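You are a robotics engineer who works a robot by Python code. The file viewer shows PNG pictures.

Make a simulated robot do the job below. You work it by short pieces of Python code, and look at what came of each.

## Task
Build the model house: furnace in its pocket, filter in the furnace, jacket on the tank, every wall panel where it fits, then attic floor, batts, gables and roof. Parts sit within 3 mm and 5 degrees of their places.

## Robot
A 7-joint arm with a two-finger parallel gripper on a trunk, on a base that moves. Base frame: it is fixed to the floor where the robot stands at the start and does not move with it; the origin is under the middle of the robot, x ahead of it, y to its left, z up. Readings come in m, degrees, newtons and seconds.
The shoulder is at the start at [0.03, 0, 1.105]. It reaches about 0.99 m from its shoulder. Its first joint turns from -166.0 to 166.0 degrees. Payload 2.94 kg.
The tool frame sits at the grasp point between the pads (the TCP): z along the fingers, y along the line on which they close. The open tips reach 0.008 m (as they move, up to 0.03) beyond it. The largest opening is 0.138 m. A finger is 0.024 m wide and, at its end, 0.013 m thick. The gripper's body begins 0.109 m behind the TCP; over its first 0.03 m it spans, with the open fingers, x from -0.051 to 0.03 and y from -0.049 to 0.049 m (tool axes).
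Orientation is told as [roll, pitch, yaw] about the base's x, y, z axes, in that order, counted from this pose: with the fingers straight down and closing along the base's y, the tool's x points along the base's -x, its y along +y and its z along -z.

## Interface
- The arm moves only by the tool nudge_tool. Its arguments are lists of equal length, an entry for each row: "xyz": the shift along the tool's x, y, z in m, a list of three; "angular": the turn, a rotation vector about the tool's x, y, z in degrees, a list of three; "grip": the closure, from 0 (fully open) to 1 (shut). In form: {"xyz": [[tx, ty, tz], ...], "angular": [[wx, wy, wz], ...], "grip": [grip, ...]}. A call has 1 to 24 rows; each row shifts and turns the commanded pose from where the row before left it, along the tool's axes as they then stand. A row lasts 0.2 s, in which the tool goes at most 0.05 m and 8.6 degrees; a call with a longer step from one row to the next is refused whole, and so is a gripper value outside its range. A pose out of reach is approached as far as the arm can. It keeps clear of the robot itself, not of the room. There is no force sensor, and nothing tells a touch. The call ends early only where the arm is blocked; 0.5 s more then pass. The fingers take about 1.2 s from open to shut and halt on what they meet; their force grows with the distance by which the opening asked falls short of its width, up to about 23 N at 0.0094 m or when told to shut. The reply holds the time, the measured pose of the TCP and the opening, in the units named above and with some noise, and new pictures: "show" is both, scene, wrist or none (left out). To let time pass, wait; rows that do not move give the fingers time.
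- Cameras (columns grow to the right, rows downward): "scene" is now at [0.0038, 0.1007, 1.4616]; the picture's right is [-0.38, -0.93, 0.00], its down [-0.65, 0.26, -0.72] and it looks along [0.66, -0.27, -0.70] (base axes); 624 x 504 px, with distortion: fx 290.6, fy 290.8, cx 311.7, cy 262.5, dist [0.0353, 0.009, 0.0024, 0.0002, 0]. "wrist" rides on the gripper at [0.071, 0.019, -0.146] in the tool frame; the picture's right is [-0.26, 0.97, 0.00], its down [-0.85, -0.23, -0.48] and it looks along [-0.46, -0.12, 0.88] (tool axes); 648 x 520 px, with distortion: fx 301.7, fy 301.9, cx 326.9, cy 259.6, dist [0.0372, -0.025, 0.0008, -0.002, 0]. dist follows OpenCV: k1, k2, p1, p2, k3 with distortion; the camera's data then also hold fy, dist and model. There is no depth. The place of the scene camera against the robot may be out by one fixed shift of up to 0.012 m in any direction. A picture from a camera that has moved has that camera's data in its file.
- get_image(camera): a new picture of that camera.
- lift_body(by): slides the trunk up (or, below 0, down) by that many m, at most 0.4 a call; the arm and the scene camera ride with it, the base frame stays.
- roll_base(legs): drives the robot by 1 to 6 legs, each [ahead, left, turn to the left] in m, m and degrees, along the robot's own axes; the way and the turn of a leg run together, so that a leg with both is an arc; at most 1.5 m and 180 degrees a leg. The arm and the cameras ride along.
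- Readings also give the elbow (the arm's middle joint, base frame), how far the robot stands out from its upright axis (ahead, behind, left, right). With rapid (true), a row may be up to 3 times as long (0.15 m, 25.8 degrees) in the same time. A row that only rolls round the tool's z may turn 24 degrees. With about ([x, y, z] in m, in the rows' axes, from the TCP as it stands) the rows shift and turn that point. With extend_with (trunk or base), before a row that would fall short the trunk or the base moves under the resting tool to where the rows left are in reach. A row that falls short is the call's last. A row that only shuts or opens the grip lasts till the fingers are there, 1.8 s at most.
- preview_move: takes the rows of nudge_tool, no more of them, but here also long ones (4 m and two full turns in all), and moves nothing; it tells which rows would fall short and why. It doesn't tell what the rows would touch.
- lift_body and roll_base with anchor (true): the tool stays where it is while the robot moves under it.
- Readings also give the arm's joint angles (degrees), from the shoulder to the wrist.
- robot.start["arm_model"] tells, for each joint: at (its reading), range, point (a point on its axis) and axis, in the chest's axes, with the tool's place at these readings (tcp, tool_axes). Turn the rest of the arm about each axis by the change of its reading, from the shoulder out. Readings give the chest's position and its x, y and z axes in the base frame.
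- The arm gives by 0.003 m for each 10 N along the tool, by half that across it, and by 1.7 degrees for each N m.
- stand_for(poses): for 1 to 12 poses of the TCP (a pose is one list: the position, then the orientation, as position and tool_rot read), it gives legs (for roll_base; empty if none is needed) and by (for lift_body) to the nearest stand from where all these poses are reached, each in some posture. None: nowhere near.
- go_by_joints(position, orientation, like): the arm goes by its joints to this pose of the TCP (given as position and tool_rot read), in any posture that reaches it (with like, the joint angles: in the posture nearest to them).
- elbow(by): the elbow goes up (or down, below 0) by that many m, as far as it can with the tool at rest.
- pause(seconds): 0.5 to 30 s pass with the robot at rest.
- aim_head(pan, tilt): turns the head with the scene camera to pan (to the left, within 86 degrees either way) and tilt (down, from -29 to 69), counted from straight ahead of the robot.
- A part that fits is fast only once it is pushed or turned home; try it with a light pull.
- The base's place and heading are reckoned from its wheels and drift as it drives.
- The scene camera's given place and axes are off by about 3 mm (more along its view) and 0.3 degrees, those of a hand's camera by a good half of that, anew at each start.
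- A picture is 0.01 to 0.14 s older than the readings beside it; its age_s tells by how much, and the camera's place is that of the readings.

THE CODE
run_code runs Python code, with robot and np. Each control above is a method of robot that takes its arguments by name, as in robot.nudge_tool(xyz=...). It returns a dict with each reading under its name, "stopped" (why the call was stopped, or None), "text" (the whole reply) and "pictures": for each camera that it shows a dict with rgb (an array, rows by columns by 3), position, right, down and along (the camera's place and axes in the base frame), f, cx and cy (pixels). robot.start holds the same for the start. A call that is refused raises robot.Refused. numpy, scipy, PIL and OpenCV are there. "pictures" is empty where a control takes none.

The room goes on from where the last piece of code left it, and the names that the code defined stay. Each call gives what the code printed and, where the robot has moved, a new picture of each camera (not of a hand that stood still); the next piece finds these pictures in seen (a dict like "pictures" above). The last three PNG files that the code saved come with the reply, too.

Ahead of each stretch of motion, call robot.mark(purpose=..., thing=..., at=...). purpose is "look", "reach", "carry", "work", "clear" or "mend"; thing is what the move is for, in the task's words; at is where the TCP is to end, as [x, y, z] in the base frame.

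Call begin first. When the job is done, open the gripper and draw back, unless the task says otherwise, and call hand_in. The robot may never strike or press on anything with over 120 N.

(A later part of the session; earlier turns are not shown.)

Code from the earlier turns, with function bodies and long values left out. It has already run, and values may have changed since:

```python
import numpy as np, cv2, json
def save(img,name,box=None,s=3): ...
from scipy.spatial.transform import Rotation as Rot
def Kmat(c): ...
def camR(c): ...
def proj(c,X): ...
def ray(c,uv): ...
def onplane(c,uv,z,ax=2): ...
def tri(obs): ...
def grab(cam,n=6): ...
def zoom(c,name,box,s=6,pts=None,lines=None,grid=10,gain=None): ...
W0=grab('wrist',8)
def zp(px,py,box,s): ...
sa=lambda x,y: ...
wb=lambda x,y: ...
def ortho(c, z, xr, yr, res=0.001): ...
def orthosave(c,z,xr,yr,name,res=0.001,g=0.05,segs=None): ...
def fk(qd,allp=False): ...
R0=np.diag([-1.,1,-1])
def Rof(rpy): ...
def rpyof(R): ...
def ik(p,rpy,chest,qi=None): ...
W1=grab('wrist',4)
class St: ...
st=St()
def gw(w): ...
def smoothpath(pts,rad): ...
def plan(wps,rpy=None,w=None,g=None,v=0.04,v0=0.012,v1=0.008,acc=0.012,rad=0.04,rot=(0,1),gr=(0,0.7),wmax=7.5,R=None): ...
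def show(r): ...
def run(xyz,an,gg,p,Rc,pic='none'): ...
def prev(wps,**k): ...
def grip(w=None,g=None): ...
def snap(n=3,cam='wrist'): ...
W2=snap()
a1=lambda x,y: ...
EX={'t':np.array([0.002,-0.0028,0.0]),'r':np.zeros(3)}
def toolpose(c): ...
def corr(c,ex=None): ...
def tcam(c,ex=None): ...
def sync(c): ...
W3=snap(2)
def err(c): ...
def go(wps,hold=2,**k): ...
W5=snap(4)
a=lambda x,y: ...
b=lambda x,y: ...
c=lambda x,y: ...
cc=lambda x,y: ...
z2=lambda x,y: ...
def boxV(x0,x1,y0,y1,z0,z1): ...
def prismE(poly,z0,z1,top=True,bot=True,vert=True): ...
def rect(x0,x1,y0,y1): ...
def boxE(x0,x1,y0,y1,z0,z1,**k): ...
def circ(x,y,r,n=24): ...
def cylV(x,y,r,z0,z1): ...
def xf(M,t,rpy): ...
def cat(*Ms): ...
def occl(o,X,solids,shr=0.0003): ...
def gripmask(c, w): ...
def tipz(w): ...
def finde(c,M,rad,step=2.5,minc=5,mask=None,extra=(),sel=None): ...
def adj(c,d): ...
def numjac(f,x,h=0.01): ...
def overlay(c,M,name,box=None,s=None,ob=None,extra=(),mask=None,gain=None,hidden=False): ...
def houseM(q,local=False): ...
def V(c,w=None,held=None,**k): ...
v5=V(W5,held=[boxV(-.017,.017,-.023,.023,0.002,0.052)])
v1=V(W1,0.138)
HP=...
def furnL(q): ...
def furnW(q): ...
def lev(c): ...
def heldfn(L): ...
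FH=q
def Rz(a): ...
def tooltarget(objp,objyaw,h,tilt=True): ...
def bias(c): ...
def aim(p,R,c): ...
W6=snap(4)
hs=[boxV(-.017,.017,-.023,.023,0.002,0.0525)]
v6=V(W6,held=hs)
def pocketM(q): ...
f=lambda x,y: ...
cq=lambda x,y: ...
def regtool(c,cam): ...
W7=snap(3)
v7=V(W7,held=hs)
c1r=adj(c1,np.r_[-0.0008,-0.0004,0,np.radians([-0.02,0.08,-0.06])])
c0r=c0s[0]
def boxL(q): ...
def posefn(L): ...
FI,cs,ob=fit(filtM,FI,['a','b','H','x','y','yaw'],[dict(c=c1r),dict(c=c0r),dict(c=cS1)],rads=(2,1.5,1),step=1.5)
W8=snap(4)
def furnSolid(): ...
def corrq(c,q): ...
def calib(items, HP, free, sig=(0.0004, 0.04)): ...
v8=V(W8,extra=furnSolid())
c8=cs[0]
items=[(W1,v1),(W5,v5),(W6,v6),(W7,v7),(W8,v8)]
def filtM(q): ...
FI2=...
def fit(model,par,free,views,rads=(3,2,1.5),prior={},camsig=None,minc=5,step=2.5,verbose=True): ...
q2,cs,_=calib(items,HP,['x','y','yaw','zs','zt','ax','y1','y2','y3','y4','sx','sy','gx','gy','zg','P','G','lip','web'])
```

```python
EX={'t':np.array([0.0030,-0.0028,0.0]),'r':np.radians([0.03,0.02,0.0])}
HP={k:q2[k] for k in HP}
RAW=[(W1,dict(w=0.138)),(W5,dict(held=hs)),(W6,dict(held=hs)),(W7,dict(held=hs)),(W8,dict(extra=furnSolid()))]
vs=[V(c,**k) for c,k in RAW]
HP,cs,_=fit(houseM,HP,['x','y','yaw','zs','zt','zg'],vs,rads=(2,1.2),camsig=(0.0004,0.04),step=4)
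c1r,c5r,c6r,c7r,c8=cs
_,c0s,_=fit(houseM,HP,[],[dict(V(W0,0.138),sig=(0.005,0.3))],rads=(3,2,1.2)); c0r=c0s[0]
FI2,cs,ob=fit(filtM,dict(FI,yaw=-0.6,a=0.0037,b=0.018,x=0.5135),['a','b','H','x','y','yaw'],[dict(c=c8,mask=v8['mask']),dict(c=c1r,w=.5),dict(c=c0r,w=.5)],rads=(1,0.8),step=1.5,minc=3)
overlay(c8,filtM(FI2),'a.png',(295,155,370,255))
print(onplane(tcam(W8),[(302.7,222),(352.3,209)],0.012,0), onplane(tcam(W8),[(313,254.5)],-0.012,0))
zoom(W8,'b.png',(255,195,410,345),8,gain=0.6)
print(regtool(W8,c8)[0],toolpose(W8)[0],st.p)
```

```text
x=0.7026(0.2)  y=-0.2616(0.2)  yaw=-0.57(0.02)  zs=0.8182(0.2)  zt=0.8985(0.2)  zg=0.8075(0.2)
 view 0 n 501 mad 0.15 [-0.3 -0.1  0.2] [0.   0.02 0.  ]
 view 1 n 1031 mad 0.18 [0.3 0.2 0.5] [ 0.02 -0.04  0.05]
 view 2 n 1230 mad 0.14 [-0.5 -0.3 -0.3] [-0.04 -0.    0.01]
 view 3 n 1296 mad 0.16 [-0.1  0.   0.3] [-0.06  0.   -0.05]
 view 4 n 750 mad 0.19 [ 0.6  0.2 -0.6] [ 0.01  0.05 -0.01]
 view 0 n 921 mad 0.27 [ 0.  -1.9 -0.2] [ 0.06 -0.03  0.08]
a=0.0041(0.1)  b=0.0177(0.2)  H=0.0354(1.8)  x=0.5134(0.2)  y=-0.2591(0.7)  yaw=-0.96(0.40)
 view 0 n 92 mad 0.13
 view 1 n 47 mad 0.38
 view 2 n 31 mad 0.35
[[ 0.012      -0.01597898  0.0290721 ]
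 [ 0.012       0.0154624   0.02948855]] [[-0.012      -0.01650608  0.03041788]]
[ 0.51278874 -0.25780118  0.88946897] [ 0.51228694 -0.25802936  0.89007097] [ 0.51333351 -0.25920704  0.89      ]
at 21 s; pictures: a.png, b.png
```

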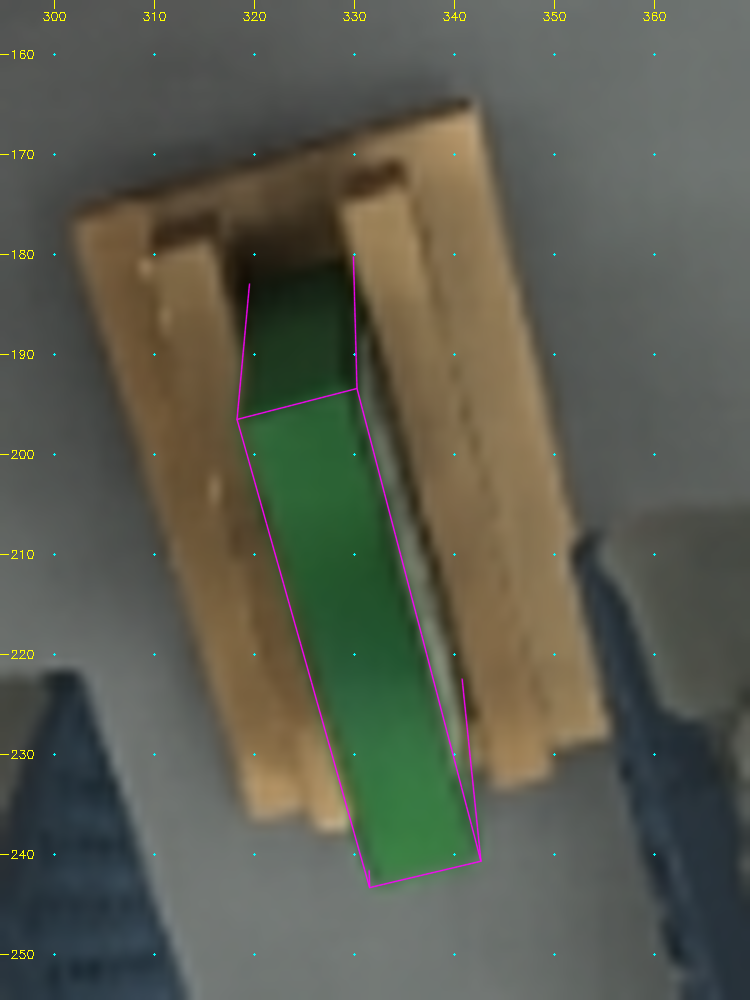

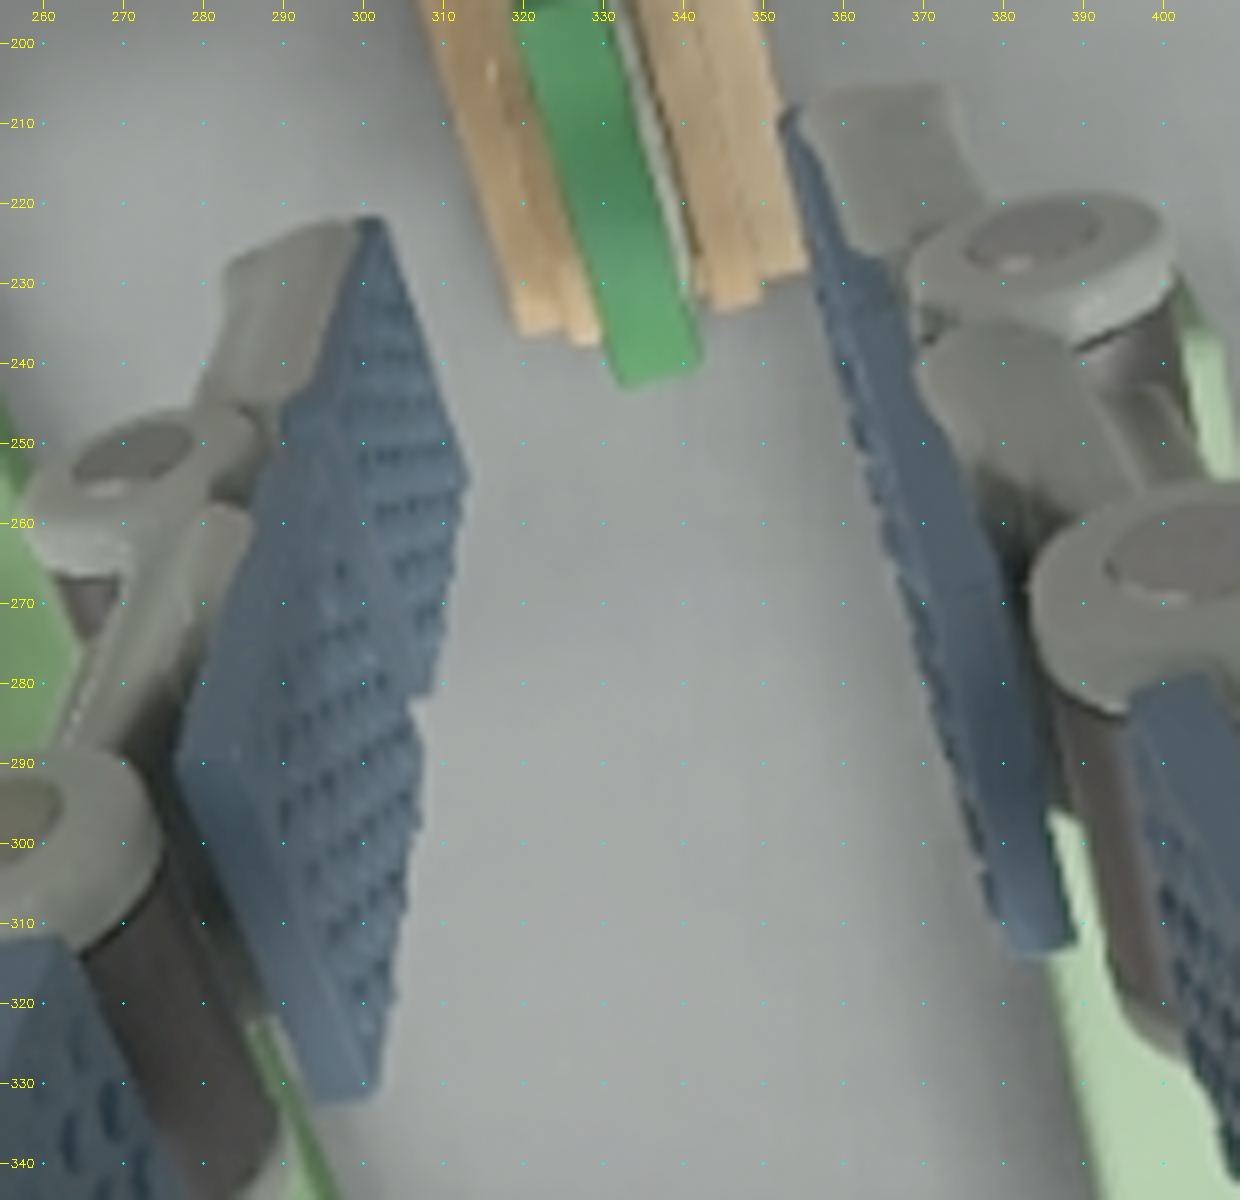

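```python
go([[0.5139,-0.2597,0.8577]],w=0.022,v=0.012,v0=0.006,v1=0.004,acc=0.005,hold=1)
grip(g=1.0)
W9=snap(3); err(W9)
zoom(W9,'b.png',(255,175,410,325),8,gain=0.7)
```

```text
rows 6
t 22.6 pos [0.5146, -0.2587, 0.8584] rot [0.0, 0.0, 89.4] w 0.0226 stop None | cmd [ 0.5139 -0.2597  0.8577] [ 0.   0.  89.4] q [-9.5, 16.4, -7.1, 141.2, 5.1, 22.6, -91.5] chest [0.1837, -0.2733, 1.1043]
t 23.4 pos [0.5145, -0.2587, 0.8585] rot [0.0, 0.0, 89.4] w 0.0079 stop None | cmd [ 0.5139 -0.2597  0.8577] [ 0.   0.  89.4] q [-9.5, 16.4, -7.1, 141.3, 5.1, 22.6, -91.5] chest [0.1837, -0.2733, 1.1043]
tool [ 0.5146 -0.2594  0.8583] [1.000e-02 4.000e-02 8.943e+01] err mm [0.7 0.3 0.6] deg [-0.04  0.01  0.03]
at 23 s; pictures: scene, wrist, b.png
```

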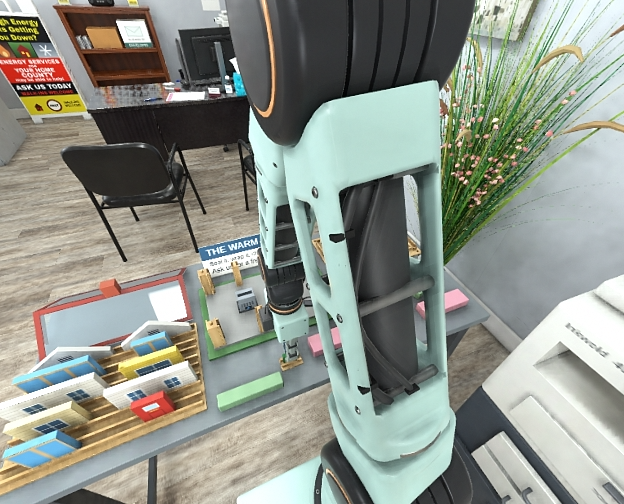

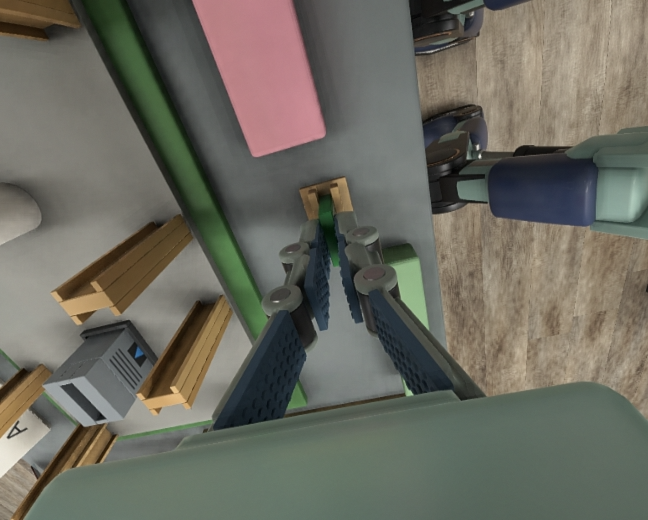

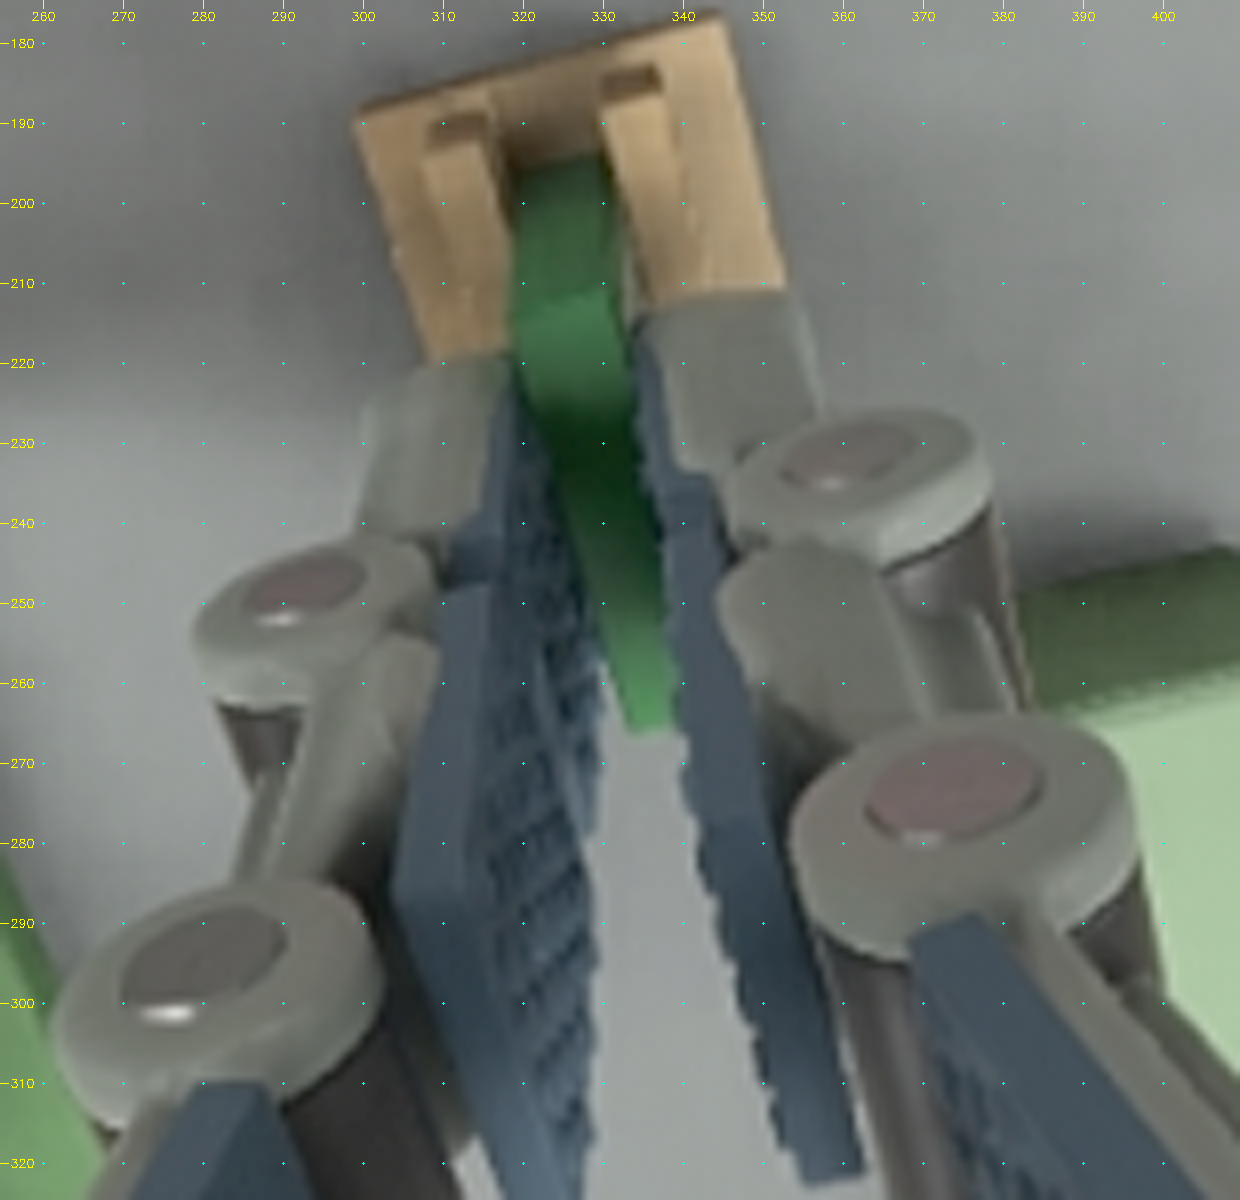

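```python
v9=V(W9,extra=furnSolid())
_,cs,_=fit(houseM,HP,[],[dict(v9,sig=(0.002,0.2))],rads=(3,2,1.2)); c9=cs[0]
FW=dict(FH,x=0.7036,y=-0.2016,z=HP['zs'],yaw=HP['yaw'])
FW,_,_=fit(furnW,FW,['x','y','z','yaw'],[dict(c=c8,extra=houseM(HP)[1]),dict(c=c9,extra=houseM(HP)[1])],rads=(2,1.2),minc=2.5)
overlay(c9,furnW(FW),'a.png')
print(regtool(W9,c9)[0])
robot.mark(purpose="carry",thing="filter",at=[FW['x'],FW['y'],0.905])
go([[0.5139,-0.2597,0.985],[FW['x'],FW['y'],0.985],[FW['x'],FW['y'],0.934]],rad=[0.06,0.03],v0=0.006,v1=0.005,hold=3)
W10=snap(4); err(W10)
zoom(W10,'b.png',(255,150,410,325),7,gain=0.7)
```

```text
view 0 n 1053 mad 0.17 [-1.4  0.2 -0.8] [0.14 0.04 0.05]
x=0.7035(0.4)  y=-0.2003(0.3)  z=0.8173(0.3)  yaw=-0.64(0.20)
 view 0 n 162 mad 0.22
 view 1 n 184 mad 0.19
[ 0.51300885 -0.2588069   0.857664  ]
rows 15
t 26.5 pos [0.7032, -0.1992, 0.9342] rot [0.0, 0.0, 89.4] w 0.0079 stop None | cmd [ 0.7035 -0.2003  0.934 ] [ 0.   0.  89.4] q [-14.1, 28.9, -7.0, 101.0, 4.4, 50.3, -84.3] chest [0.1853, -0.2728, 1.1043]
tool [ 0.7015 -0.2     0.9327] [3.000e-02 4.000e-02 8.946e+01] err mm [-2.   0.3 -1.3] deg [-0.04  0.03  0.06]
at 27 s; pictures: scene, wrist, a.png, b.png
```

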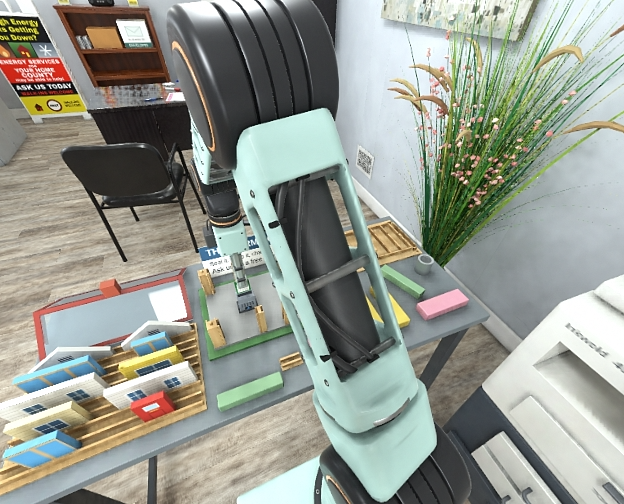

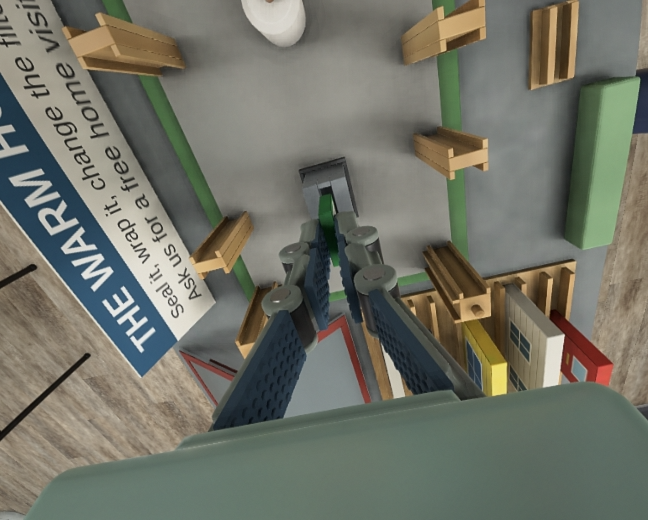

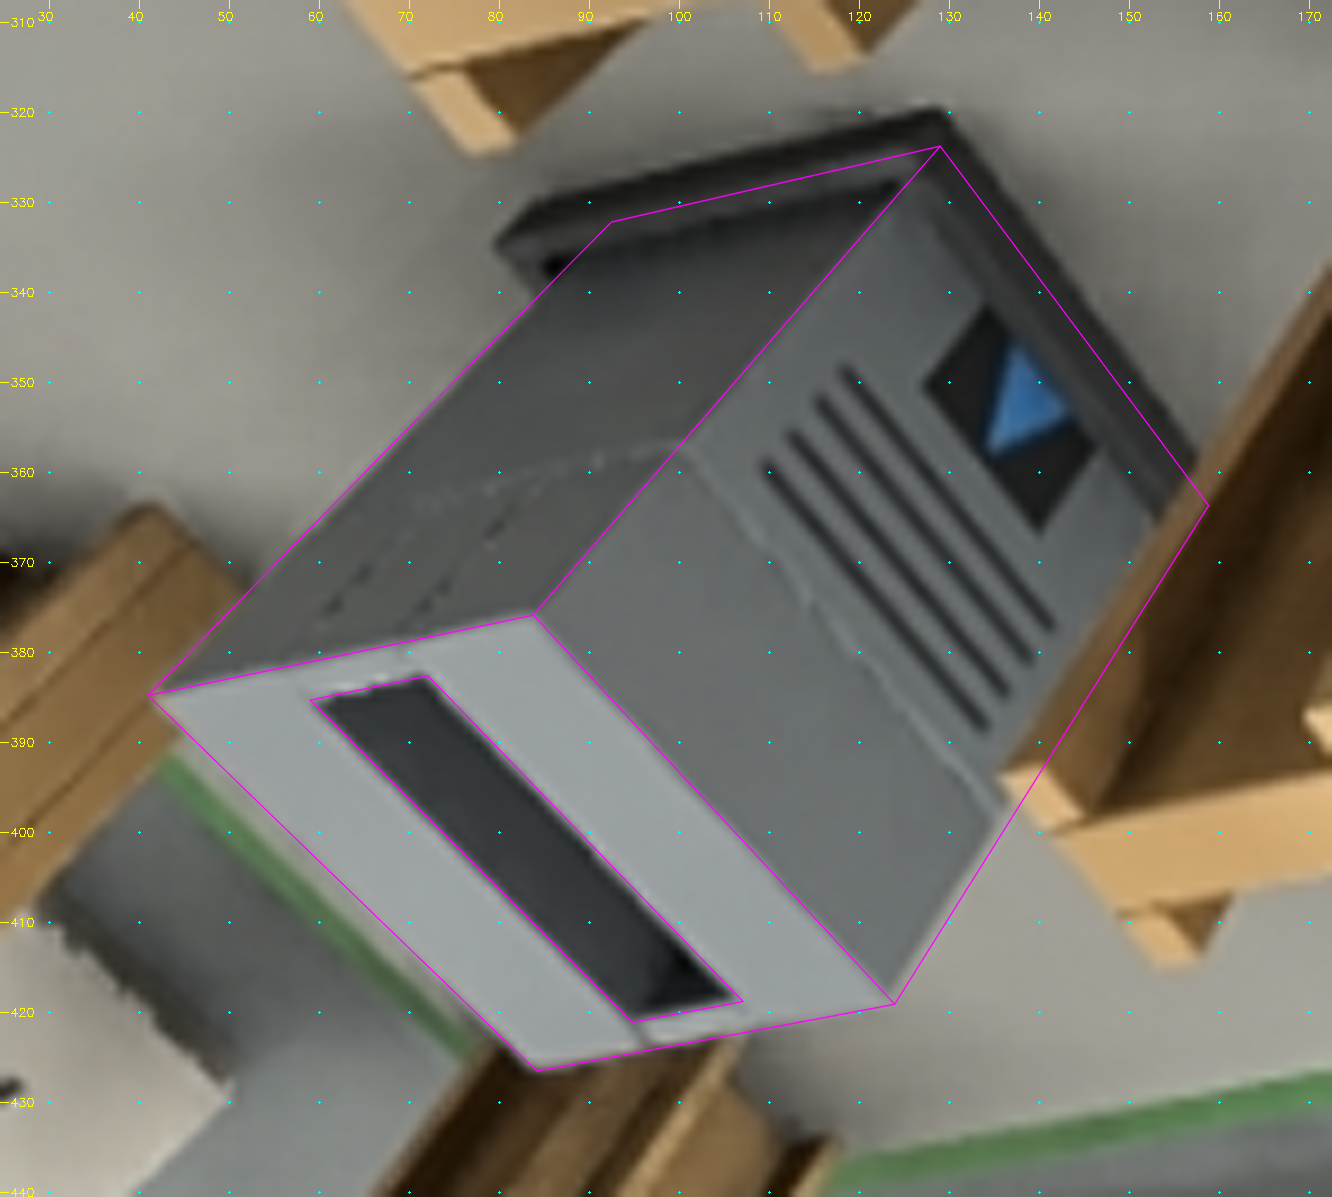

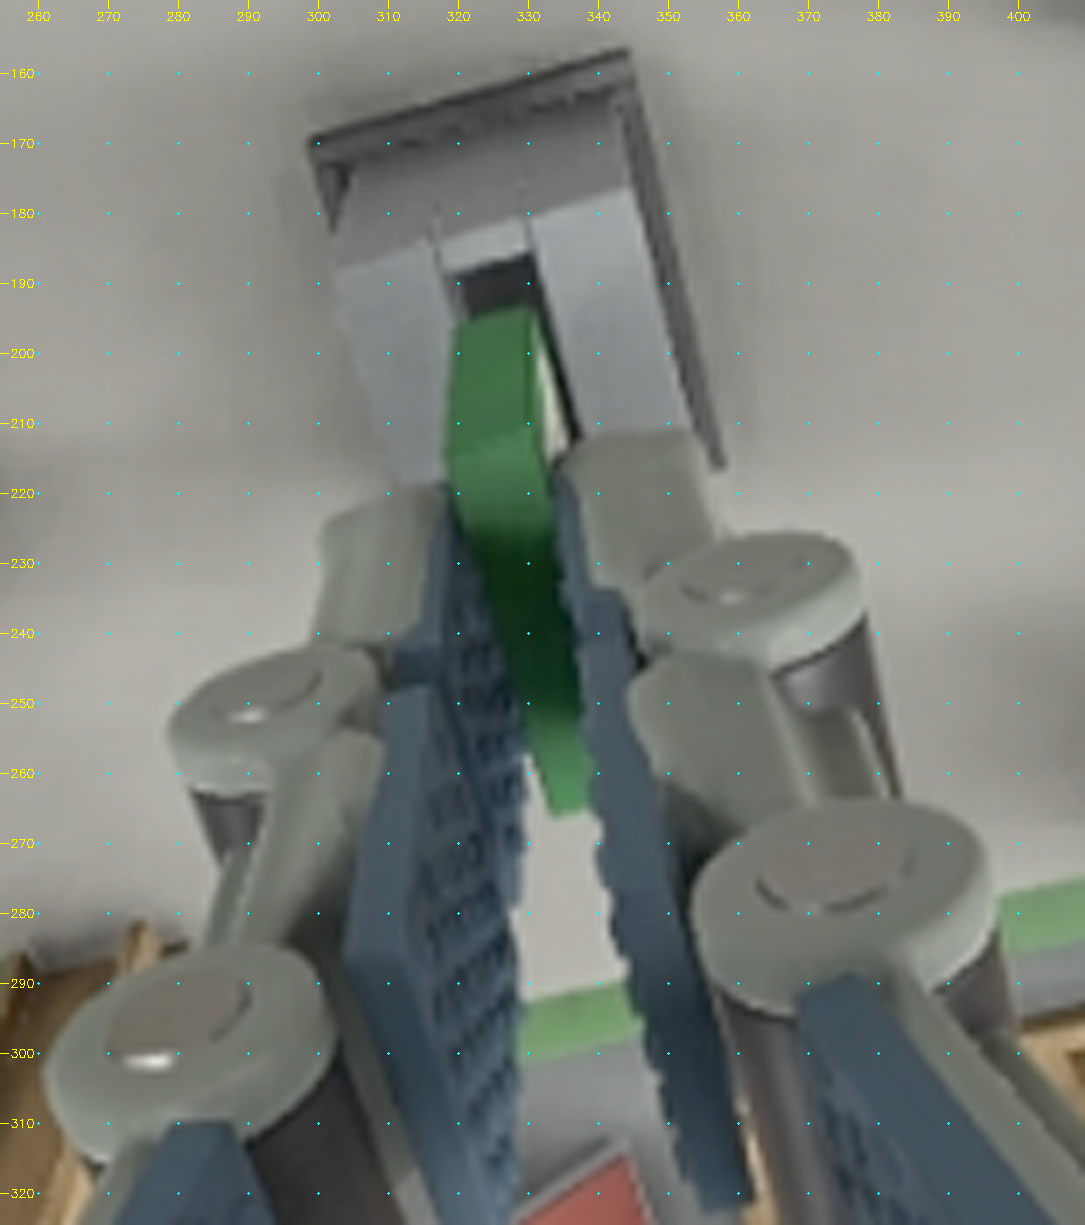

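```python
def register(c,held=None,extra=(),sig=(0.002,0.1),rads=(4,2,1.2),model=None,par=None,w=None):
    v=V(c,w=w,held=held,extra=extra); _,cs,_=fit(model or houseM,par or HP,[],[dict(v,sig=sig)],rads=rads); v['c']=cs[0]
    p,Rl=regtool(c,cs[0]); v['p']=p; v['Rl']=Rl; v['raw']=c
    v['e']=p-c['cmd'][0]; v['dR']=Rl@R0@c['cmd'][1].T
    print(' tool',p.round(4),rpyof(Rl@R0).round(2),'vs cmd mm',(v['e']*1000).round(1),np.degrees(Rot.from_matrix(v['dR']).as_rotvec()).round(2))
    REG.append(v); return v
REG=[]
v10=register(W10,held=[boxV(-.019,.019,-.005,.005,0.017,0.055)],extra=furnSolid())
def furnTop(q):
    E,S=furnW(q); return E[[0,1,2,3,8,9,10,11,12,13,14,15]],S
FW,_,_=fit(furnTop,FW,['x','y','z','yaw'],[dict(c=c8,extra=houseM(HP)[1]),dict(c=c9,extra=houseM(HP)[1]),dict(c=v10['c'],mask=v10['mask'],w=1.5)],rads=(2,1.2),minc=2.5)
FW10,_,_=fit(furnTop,dict(FW),['x','y','yaw'],[dict(c=v10['c'],mask=v10['mask'])],rads=(2,1.2),minc=2.5,step=1.5)
def edgeL(q): return (boxE(-q['b'],q['b'],-q['a'],q['a'],0,q['H']),[boxV(-q['b'],q['b'],-q['a'],q['a'],0,q['H'])])
fh=heldfn(edgeL); m=gripmask(W10,0.012); 
FIH=dict(a=0.004,b=0.018,H=0.035,hx=0,hy=0,hz=-0.053,rolh=0,pith=0,yawh=0)
m=np.zeros((520,648),np.uint8); m[214:,334:]=1; m[222:255,:]=1
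FIH,_,_=fit(fh,FIH,['hx','hy','hz','H','rolh','pith'],[dict(c=lev(W10),mask=m)],rads=(2,1.2,0.8),minc=2.5,step=1.2,prior=dict(rolh=0.5,pith=0.4,H=0.001,hz=0.001))
Mw=xf(fh(FIH),v10['p'],v10['Rl']); print('filter bottom',Mw[0][4:8,0].mean(0))
overlay(v10['c'],cat(Mw,furnTop(FW10)),'a.png',(290,150,370,275))
```

```text
view 0 n 1202 mad 0.16 [ 0.7 -0.2  1.2] [ 0.03  0.03 -0.01]
 tool [ 0.7021 -0.2001  0.934 ] [6.000e-02 1.000e-02 8.945e+01] vs cmd mm [-1.3  0.2 -0. ] [-0.01  0.06  0.05]
x=0.7025(0.1)  y=-0.2009(0.1)  z=0.8180(0.1)  yaw=-0.59(0.19)
 view 0 n 158 mad 0.15
 view 1 n 175 mad 0.20
 view 2 n 48 mad 0.12
x=0.7025(0.2)  y=-0.2009(0.1)  yaw=-0.48(0.67)
 view 0 n 85 mad 0.11
hx=-0.0004(0.3)  hy=-0.0002(0.1)  hz=-0.0529(1.0)  H=0.0353(0.8)  rolh=-0.01(0.30)  pith=0.01(0.37)
 view 0 n 75 mad 0.21
filter bottom [ 0.70230534 -0.200478    0.88104076]
at 27 s; pictures: a.png
```

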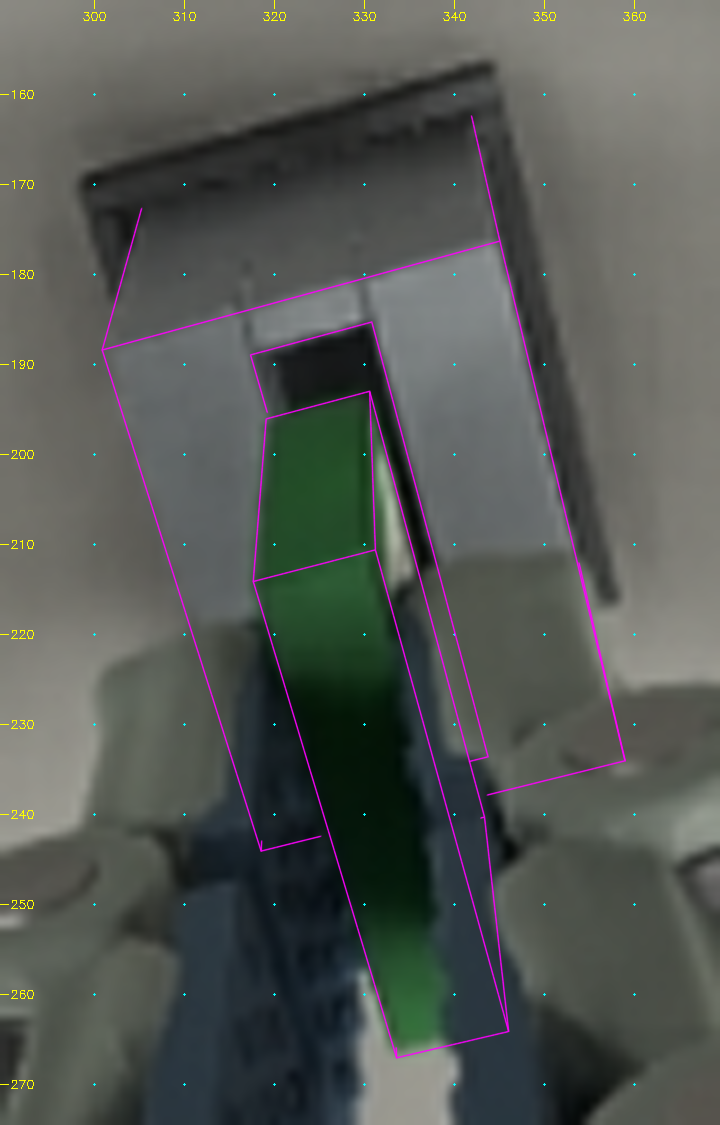

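```python
go([st.p+[0.0003,-0.0004,-0.0165]],v=0.005,v0=0.004,v1=0.002,acc=0.002,hold=1)
W11=snap(2)
v11=register(W11,held=[boxV(-.019,.019,-.005,.005,0.017,0.055)],extra=furnSolid())
q,_,_=fit(fh,FIH,['hx','hy','hz'],[dict(c=lev(W11),mask=m)],rads=(2,1.2,0.8),minc=2.5,step=1.2)
Mw=xf(fh(q),v11['p'],v11['Rl']); print('filter bottom',Mw[0][4:8,0].mean(0))
zoom(W11,'a.png',(290,150,370,275),9,gain=0.7)
```

```text
rows 6
t 27.8 pos [0.7044, -0.1995, 0.9164] rot [0.0, 0.0, 89.4] w 0.0079 stop None | cmd [ 0.7038 -0.2007  0.9175] [ 0.   0.  89.4] q [-13.8, 30.5, -6.7, 101.7, 4.5, 48.1, -84.4] chest [0.1853, -0.2727, 1.1043]
 view 0 n 1247 mad 0.15 [-1.2 -0.9 -0.5] [ 0.04  0.12 -0.06]
 tool [ 0.7021 -0.2002  0.9171] [8.000e-02 1.000e-02 8.946e+01] vs cmd mm [-1.7  0.5 -0.4] [-0.01  0.08  0.06]
hx=-0.0009(0.8)  hy=-0.0003(0.3)  hz=-0.0525(2.7)
 view 0 n 69 mad 0.28
filter bottom [ 0.70223649 -0.20112244  0.86462843]
at 28 s; pictures: scene, wrist, a.png
```

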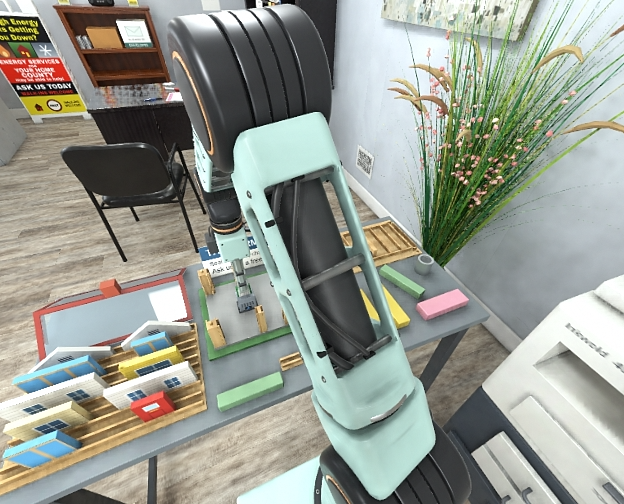

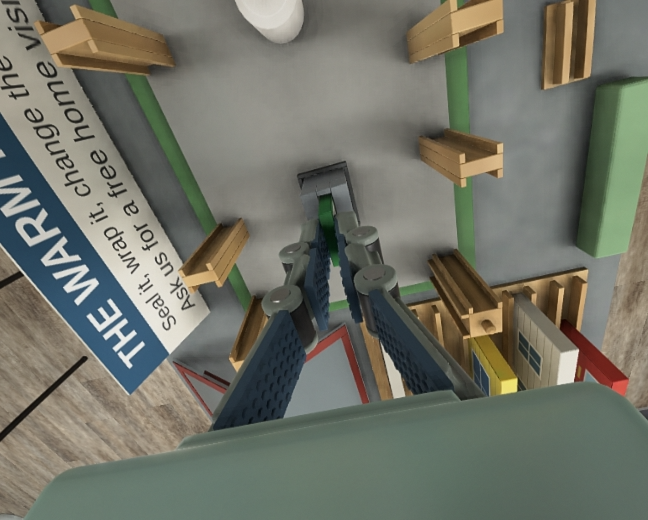

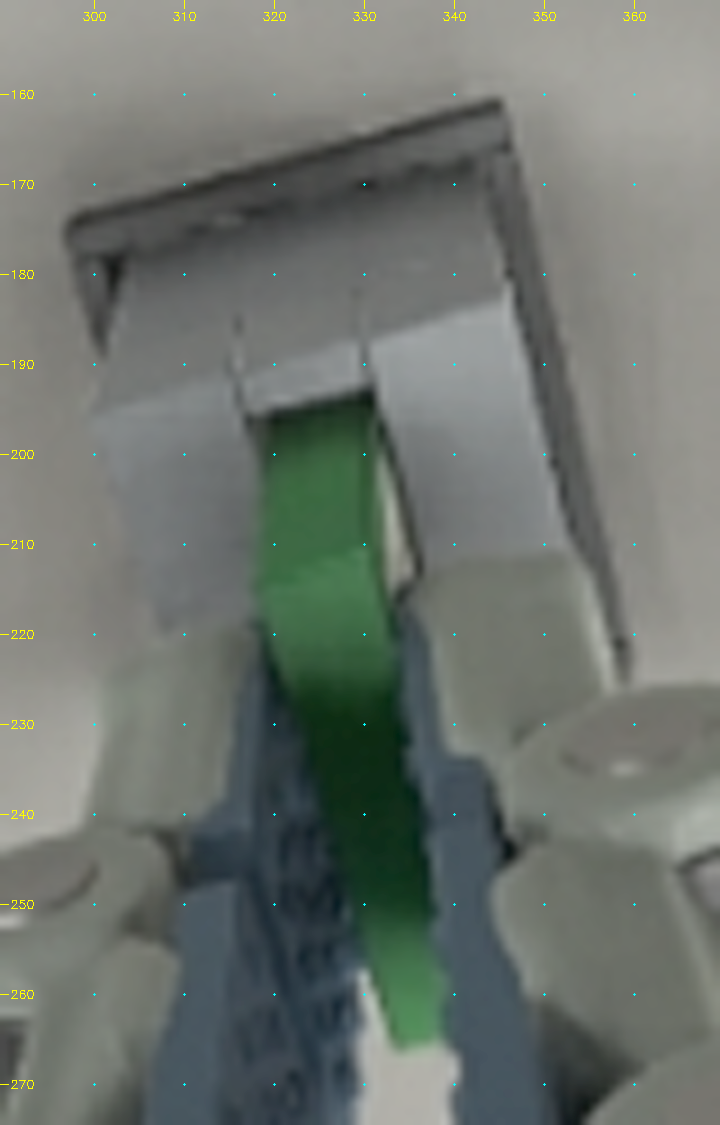

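```python
print('seam z',onplane(c9,[(100.5,357.3),(115,375),(130,392.5)],FW['x']-0.016,0)[:,2])
go([st.p+[0.0002,-0.0001,-0.0152]],v=0.005,v0=0.004,v1=0.002,acc=0.002,hold=2)
W12=snap(2)
v12=register(W12,held=[boxV(-.019,.019,-.005,.005,0.017,0.055)],extra=furnSolid())
zoom(W12,'a.png',(290,150,370,275),9,gain=0.7)
```

```text
seam z [0.85179658 0.85233114 0.85252284]
rows 7
t 29.3 pos [0.7037, -0.1989, 0.907] rot [0.1, 0.0, 89.5] w 0.0079 stop None | cmd [ 0.704  -0.2008  0.9023] [ 0.   0.  89.4] q [-13.6, 31.8, -6.4, 101.7, 4.6, 46.8, -84.5] chest [0.1835, -0.2735, 1.1043]
 view 0 n 1293 mad 0.16 [-0.8  0.   1. ] [ 0.03  0.06 -0.05]
 tool [ 0.7027 -0.1995  0.906 ] [ 1.200e-01 -3.000e-02  8.948e+01] vs cmd mm [-1.3  1.3  3.7] [0.03 0.12 0.08]
at 29 s; pictures: scene, wrist, a.png
```

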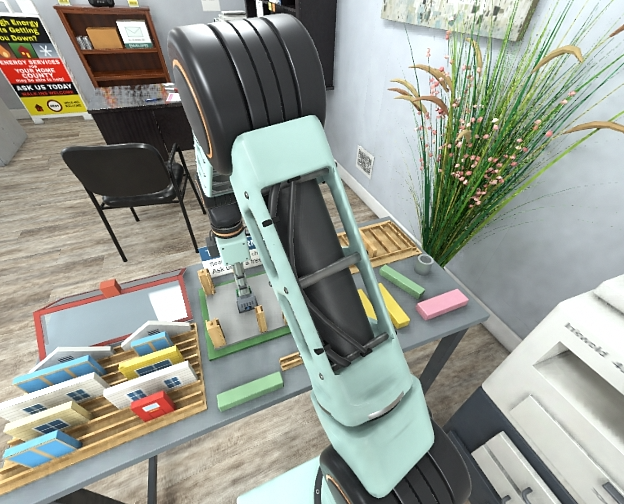

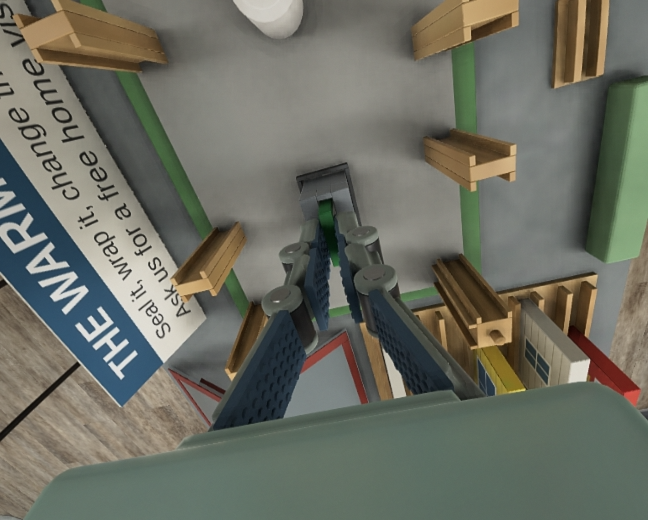

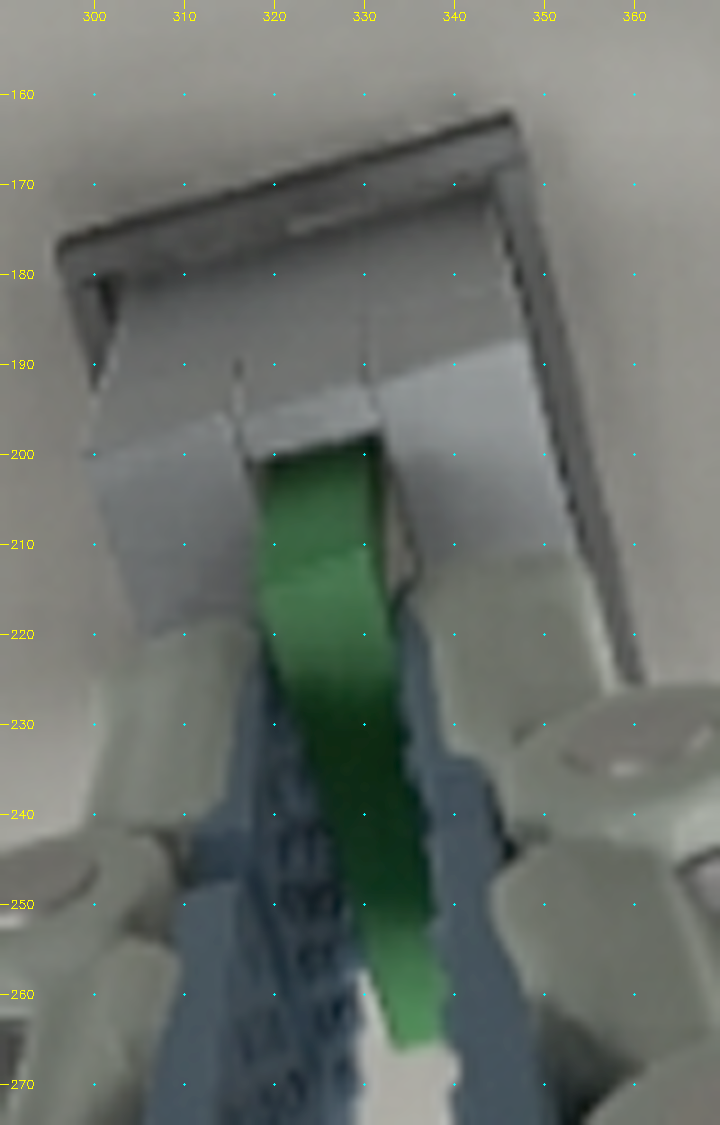

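```python
def ringE(x,y,r,z,n=24): return prismE(circ(x,y,r,n),z,z,bot=False,vert=False)
def silE(x,y,r,z0,z1,o):
    d=np.array([o[0]-x,o[1]-y]); D=np.linalg.norm(d)
    if D<=r: return np.zeros((2,2,3))+[x,y,z0]
    th=np.arctan2(d[1],d[0]); al=np.arccos(r/D)
    return np.array([[[x+r*np.cos(th+s*al),y+r*np.sin(th+s*al),z] for z in(z0,z1)] for s in(-1,1)])
def jackfn(o):
    def f(q): return (np.concatenate([ringE(q['x'],q['y'],q['ro'],q['z1']),ringE(q['x'],q['y'],q['ri'],q['z1']),ringE(q['x'],q['y'],q['ro'],q['z0']),silE(q['x'],q['y'],q['ro'],q['z0'],q['z1'],o)]),[cylV(q['x'],q['y'],q['ro'],q['z0'],q['z1'])])
    return f
JK=dict(x=0.6465,y=-0.7415,ro=0.0232,ri=0.017,z0=0.7995,z1=0.8475)
vv=[V(W2),V(W3),dict(c=c1r,w=0.7)]
for v in vv: v['fn']=jackfn(v['c']['position'])
vv[0]['sig']=vv[1]['sig']=(0.0007,0.05)
JK,cs,_=fit(None,JK,['x','y','ro','ri','z1'],vv,rads=(3,1.5,1),minc=4,step=1.5)
overlay(cs[0],vv[0]['fn'](JK),'a.png')
def tankfn(o):
    def f(q): return (np.concatenate([ringE(q['x'],q['y'],q['r'],q['z1']),ringE(q['x'],q['y'],q['r'],HP['zs']),silE(q['x'],q['y'],q['r'],HP['zs'],q['z1'],o)]),[cylV(q['x'],q['y'],q['r'],HP['zs'],q['z1']+0.003)])
    return f
TK=dict(x=0.7008,y=-0.3262,r=0.015,z1=0.866)
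vv=[dict(c=c_) for c_ in (c1r,c5r,c6r,c7r,v10['c'])]
for v in vv: v['fn']=tankfn(v['c']['position'])
TK,cs,_=fit(None,TK,['x','y','r','z1'],vv,rads=(3,1.5,1),minc=5,step=1.5)
overlay(cs[2],vv[2]['fn'](TK),'b.png')
```

```text
x=0.6465(0.4)  y=-0.7422(0.4)  ro=0.0232(0.1)  ri=0.0170(0.1)  z1=0.8478(0.5)
 view 0 n 116 mad 0.08 [-0.2 -0.1 -0.2] [-0.    0.01 -0.  ]
 view 1 n 88 mad 0.08 [ 0.1 -0.3  0.1] [-0.01 -0.   -0.  ]
 view 2 n 58 mad 0.08
x=0.7019(0.1)  y=-0.3264(0.1)  r=0.0159(0.0)  z1=0.8680(0.2)
 view 0 n 22 mad 0.12
 view 1 n 65 mad 0.07
 view 2 n 113 mad 0.06
 view 3 n 123 mad 0.06
 view 4 n 81 mad 0.14
at 29 s; pictures: a.png, b.png
```

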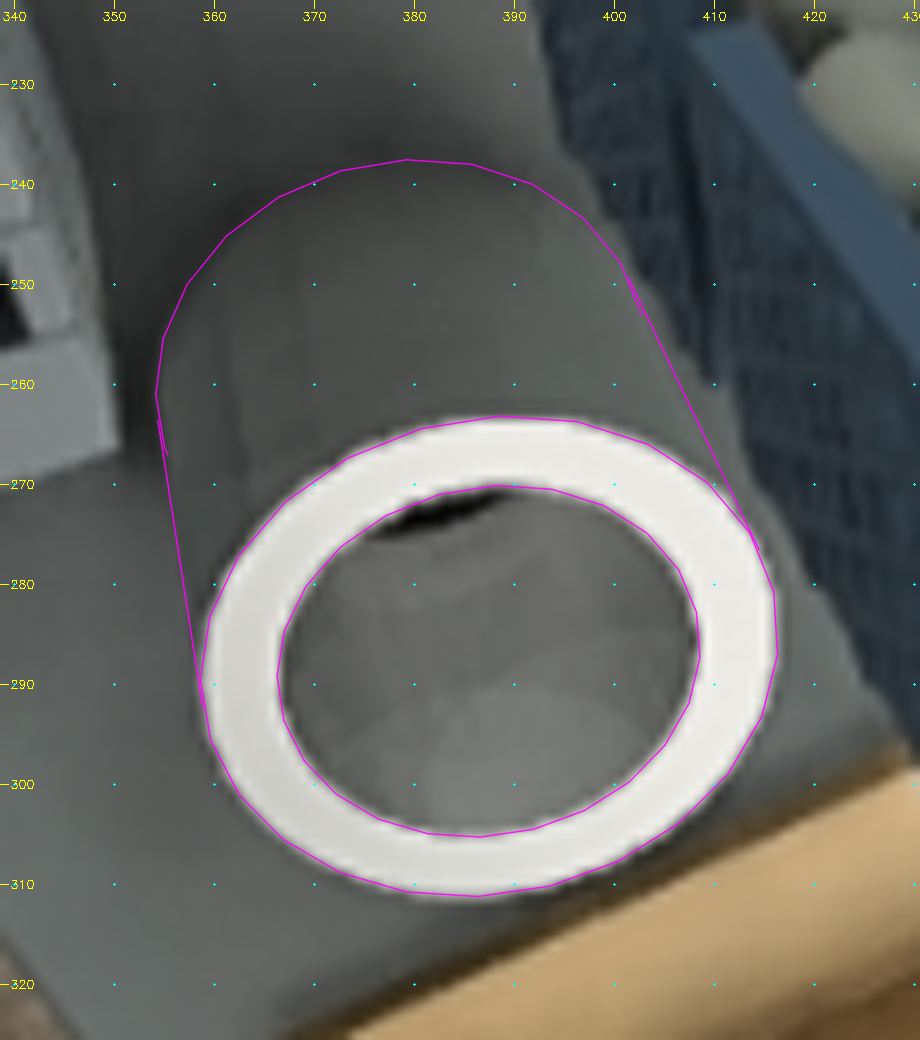

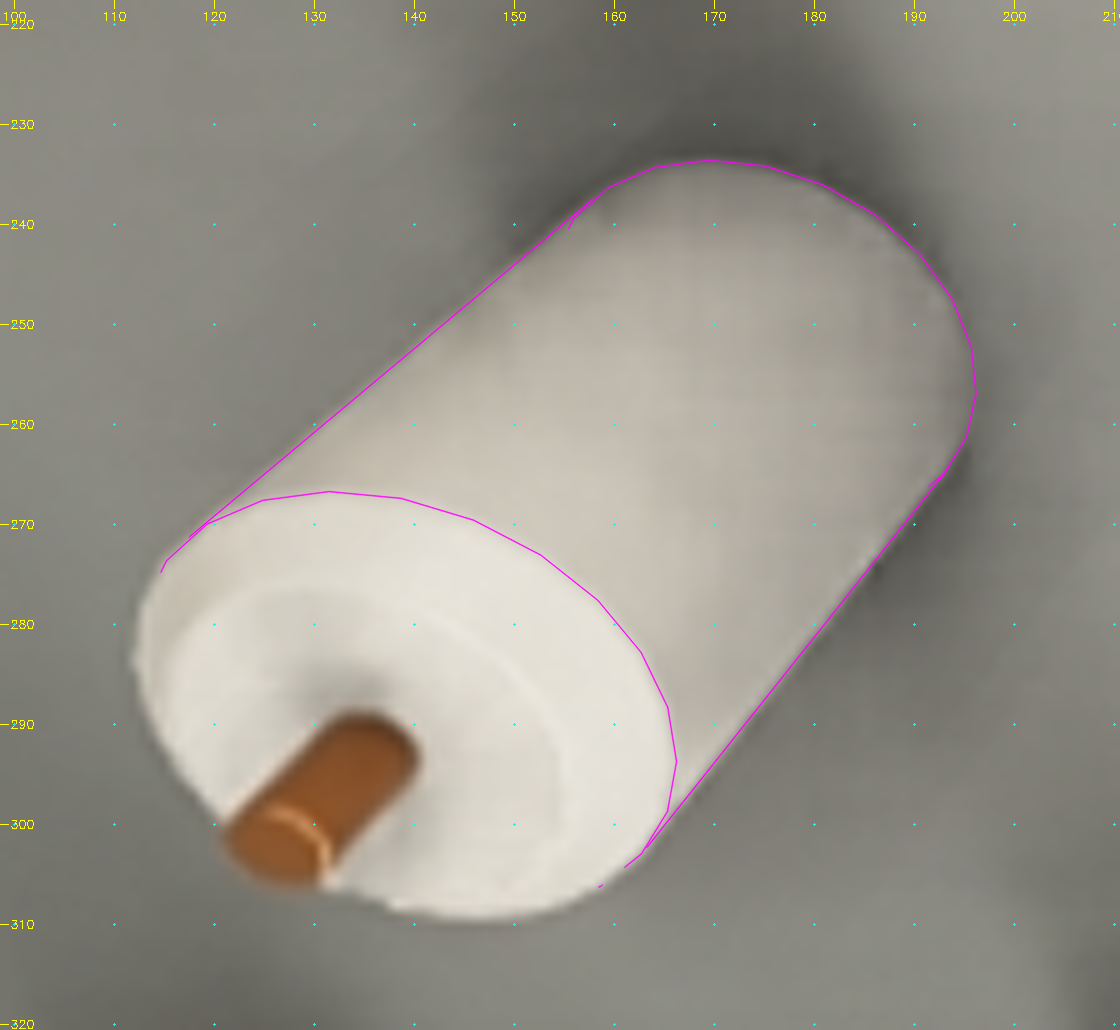

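```python
def release(w,up=0.0):
    g=gw(w)
    if up:
        return run([[0,0,-up],[0,0,0]],[[0,0,0]]*2,[st.g,g],st.p+st.R@[0,0,-up],st.R)
    return grip(w=w)
robot.mark(purpose="clear",thing="filter",at=[0.704,-0.2008,0.95])
release(0.024,0.003)
robot.mark(purpose="reach",thing="jacket",at=[0.6465,-0.7422,0.852])
go([[st.p[0],st.p[1],0.965],[0.647,-0.7422,0.965],[0.647,-0.7422,0.895]],rpy=[0,0,50],w=0.07,rad=0.04,rot=(0.1,0.9),gr=(0.1,0.7),v=0.048,v1=0.005)
W13=snap(3); err(W13)
v=V(W13); v['fn']=jackfn(v['c']['position'])
JK2,cs,_=fit(None,JK,['x','y'],[v],rads=(5,2,1),minc=4,step=1.5)
overlay(cs[0],v['fn'](JK2),'a.png')
```

```text
t 30.3 pos [0.7043, -0.2007, 0.9078] rot [0.0, 0.0, 89.5] w 0.0241 stop None | cmd [ 0.704  -0.2008  0.9053] [ 0.   0.  89.4] q [-13.5, 31.5, -6.4, 102.0, 4.6, 46.8, -84.6] chest [0.1844, -0.2728, 1.1045]
rows 19
t 34.2 pos [0.6476, -0.7433, 0.896] rot [0.2, 0.1, 49.9] w 0.0703 stop None | cmd [ 0.647  -0.7422  0.895 ] [ 0.  0. 50.] q [37.2, 54.8, -19.8, 62.8, 17.6, 65.2, -106.4] chest [0.1844, -0.2727, 1.1043]
tool [ 0.6478 -0.742   0.8967] [ 0.2   0.15 50.  ] err mm [0.8 0.2 1.7] deg [0.01 0.25 0.  ]
x=0.6475(0.1)  y=-0.7417(0.1)
 view 0 n 194 mad 0.10
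at 34 s; pictures: scene, wrist, a.png
```

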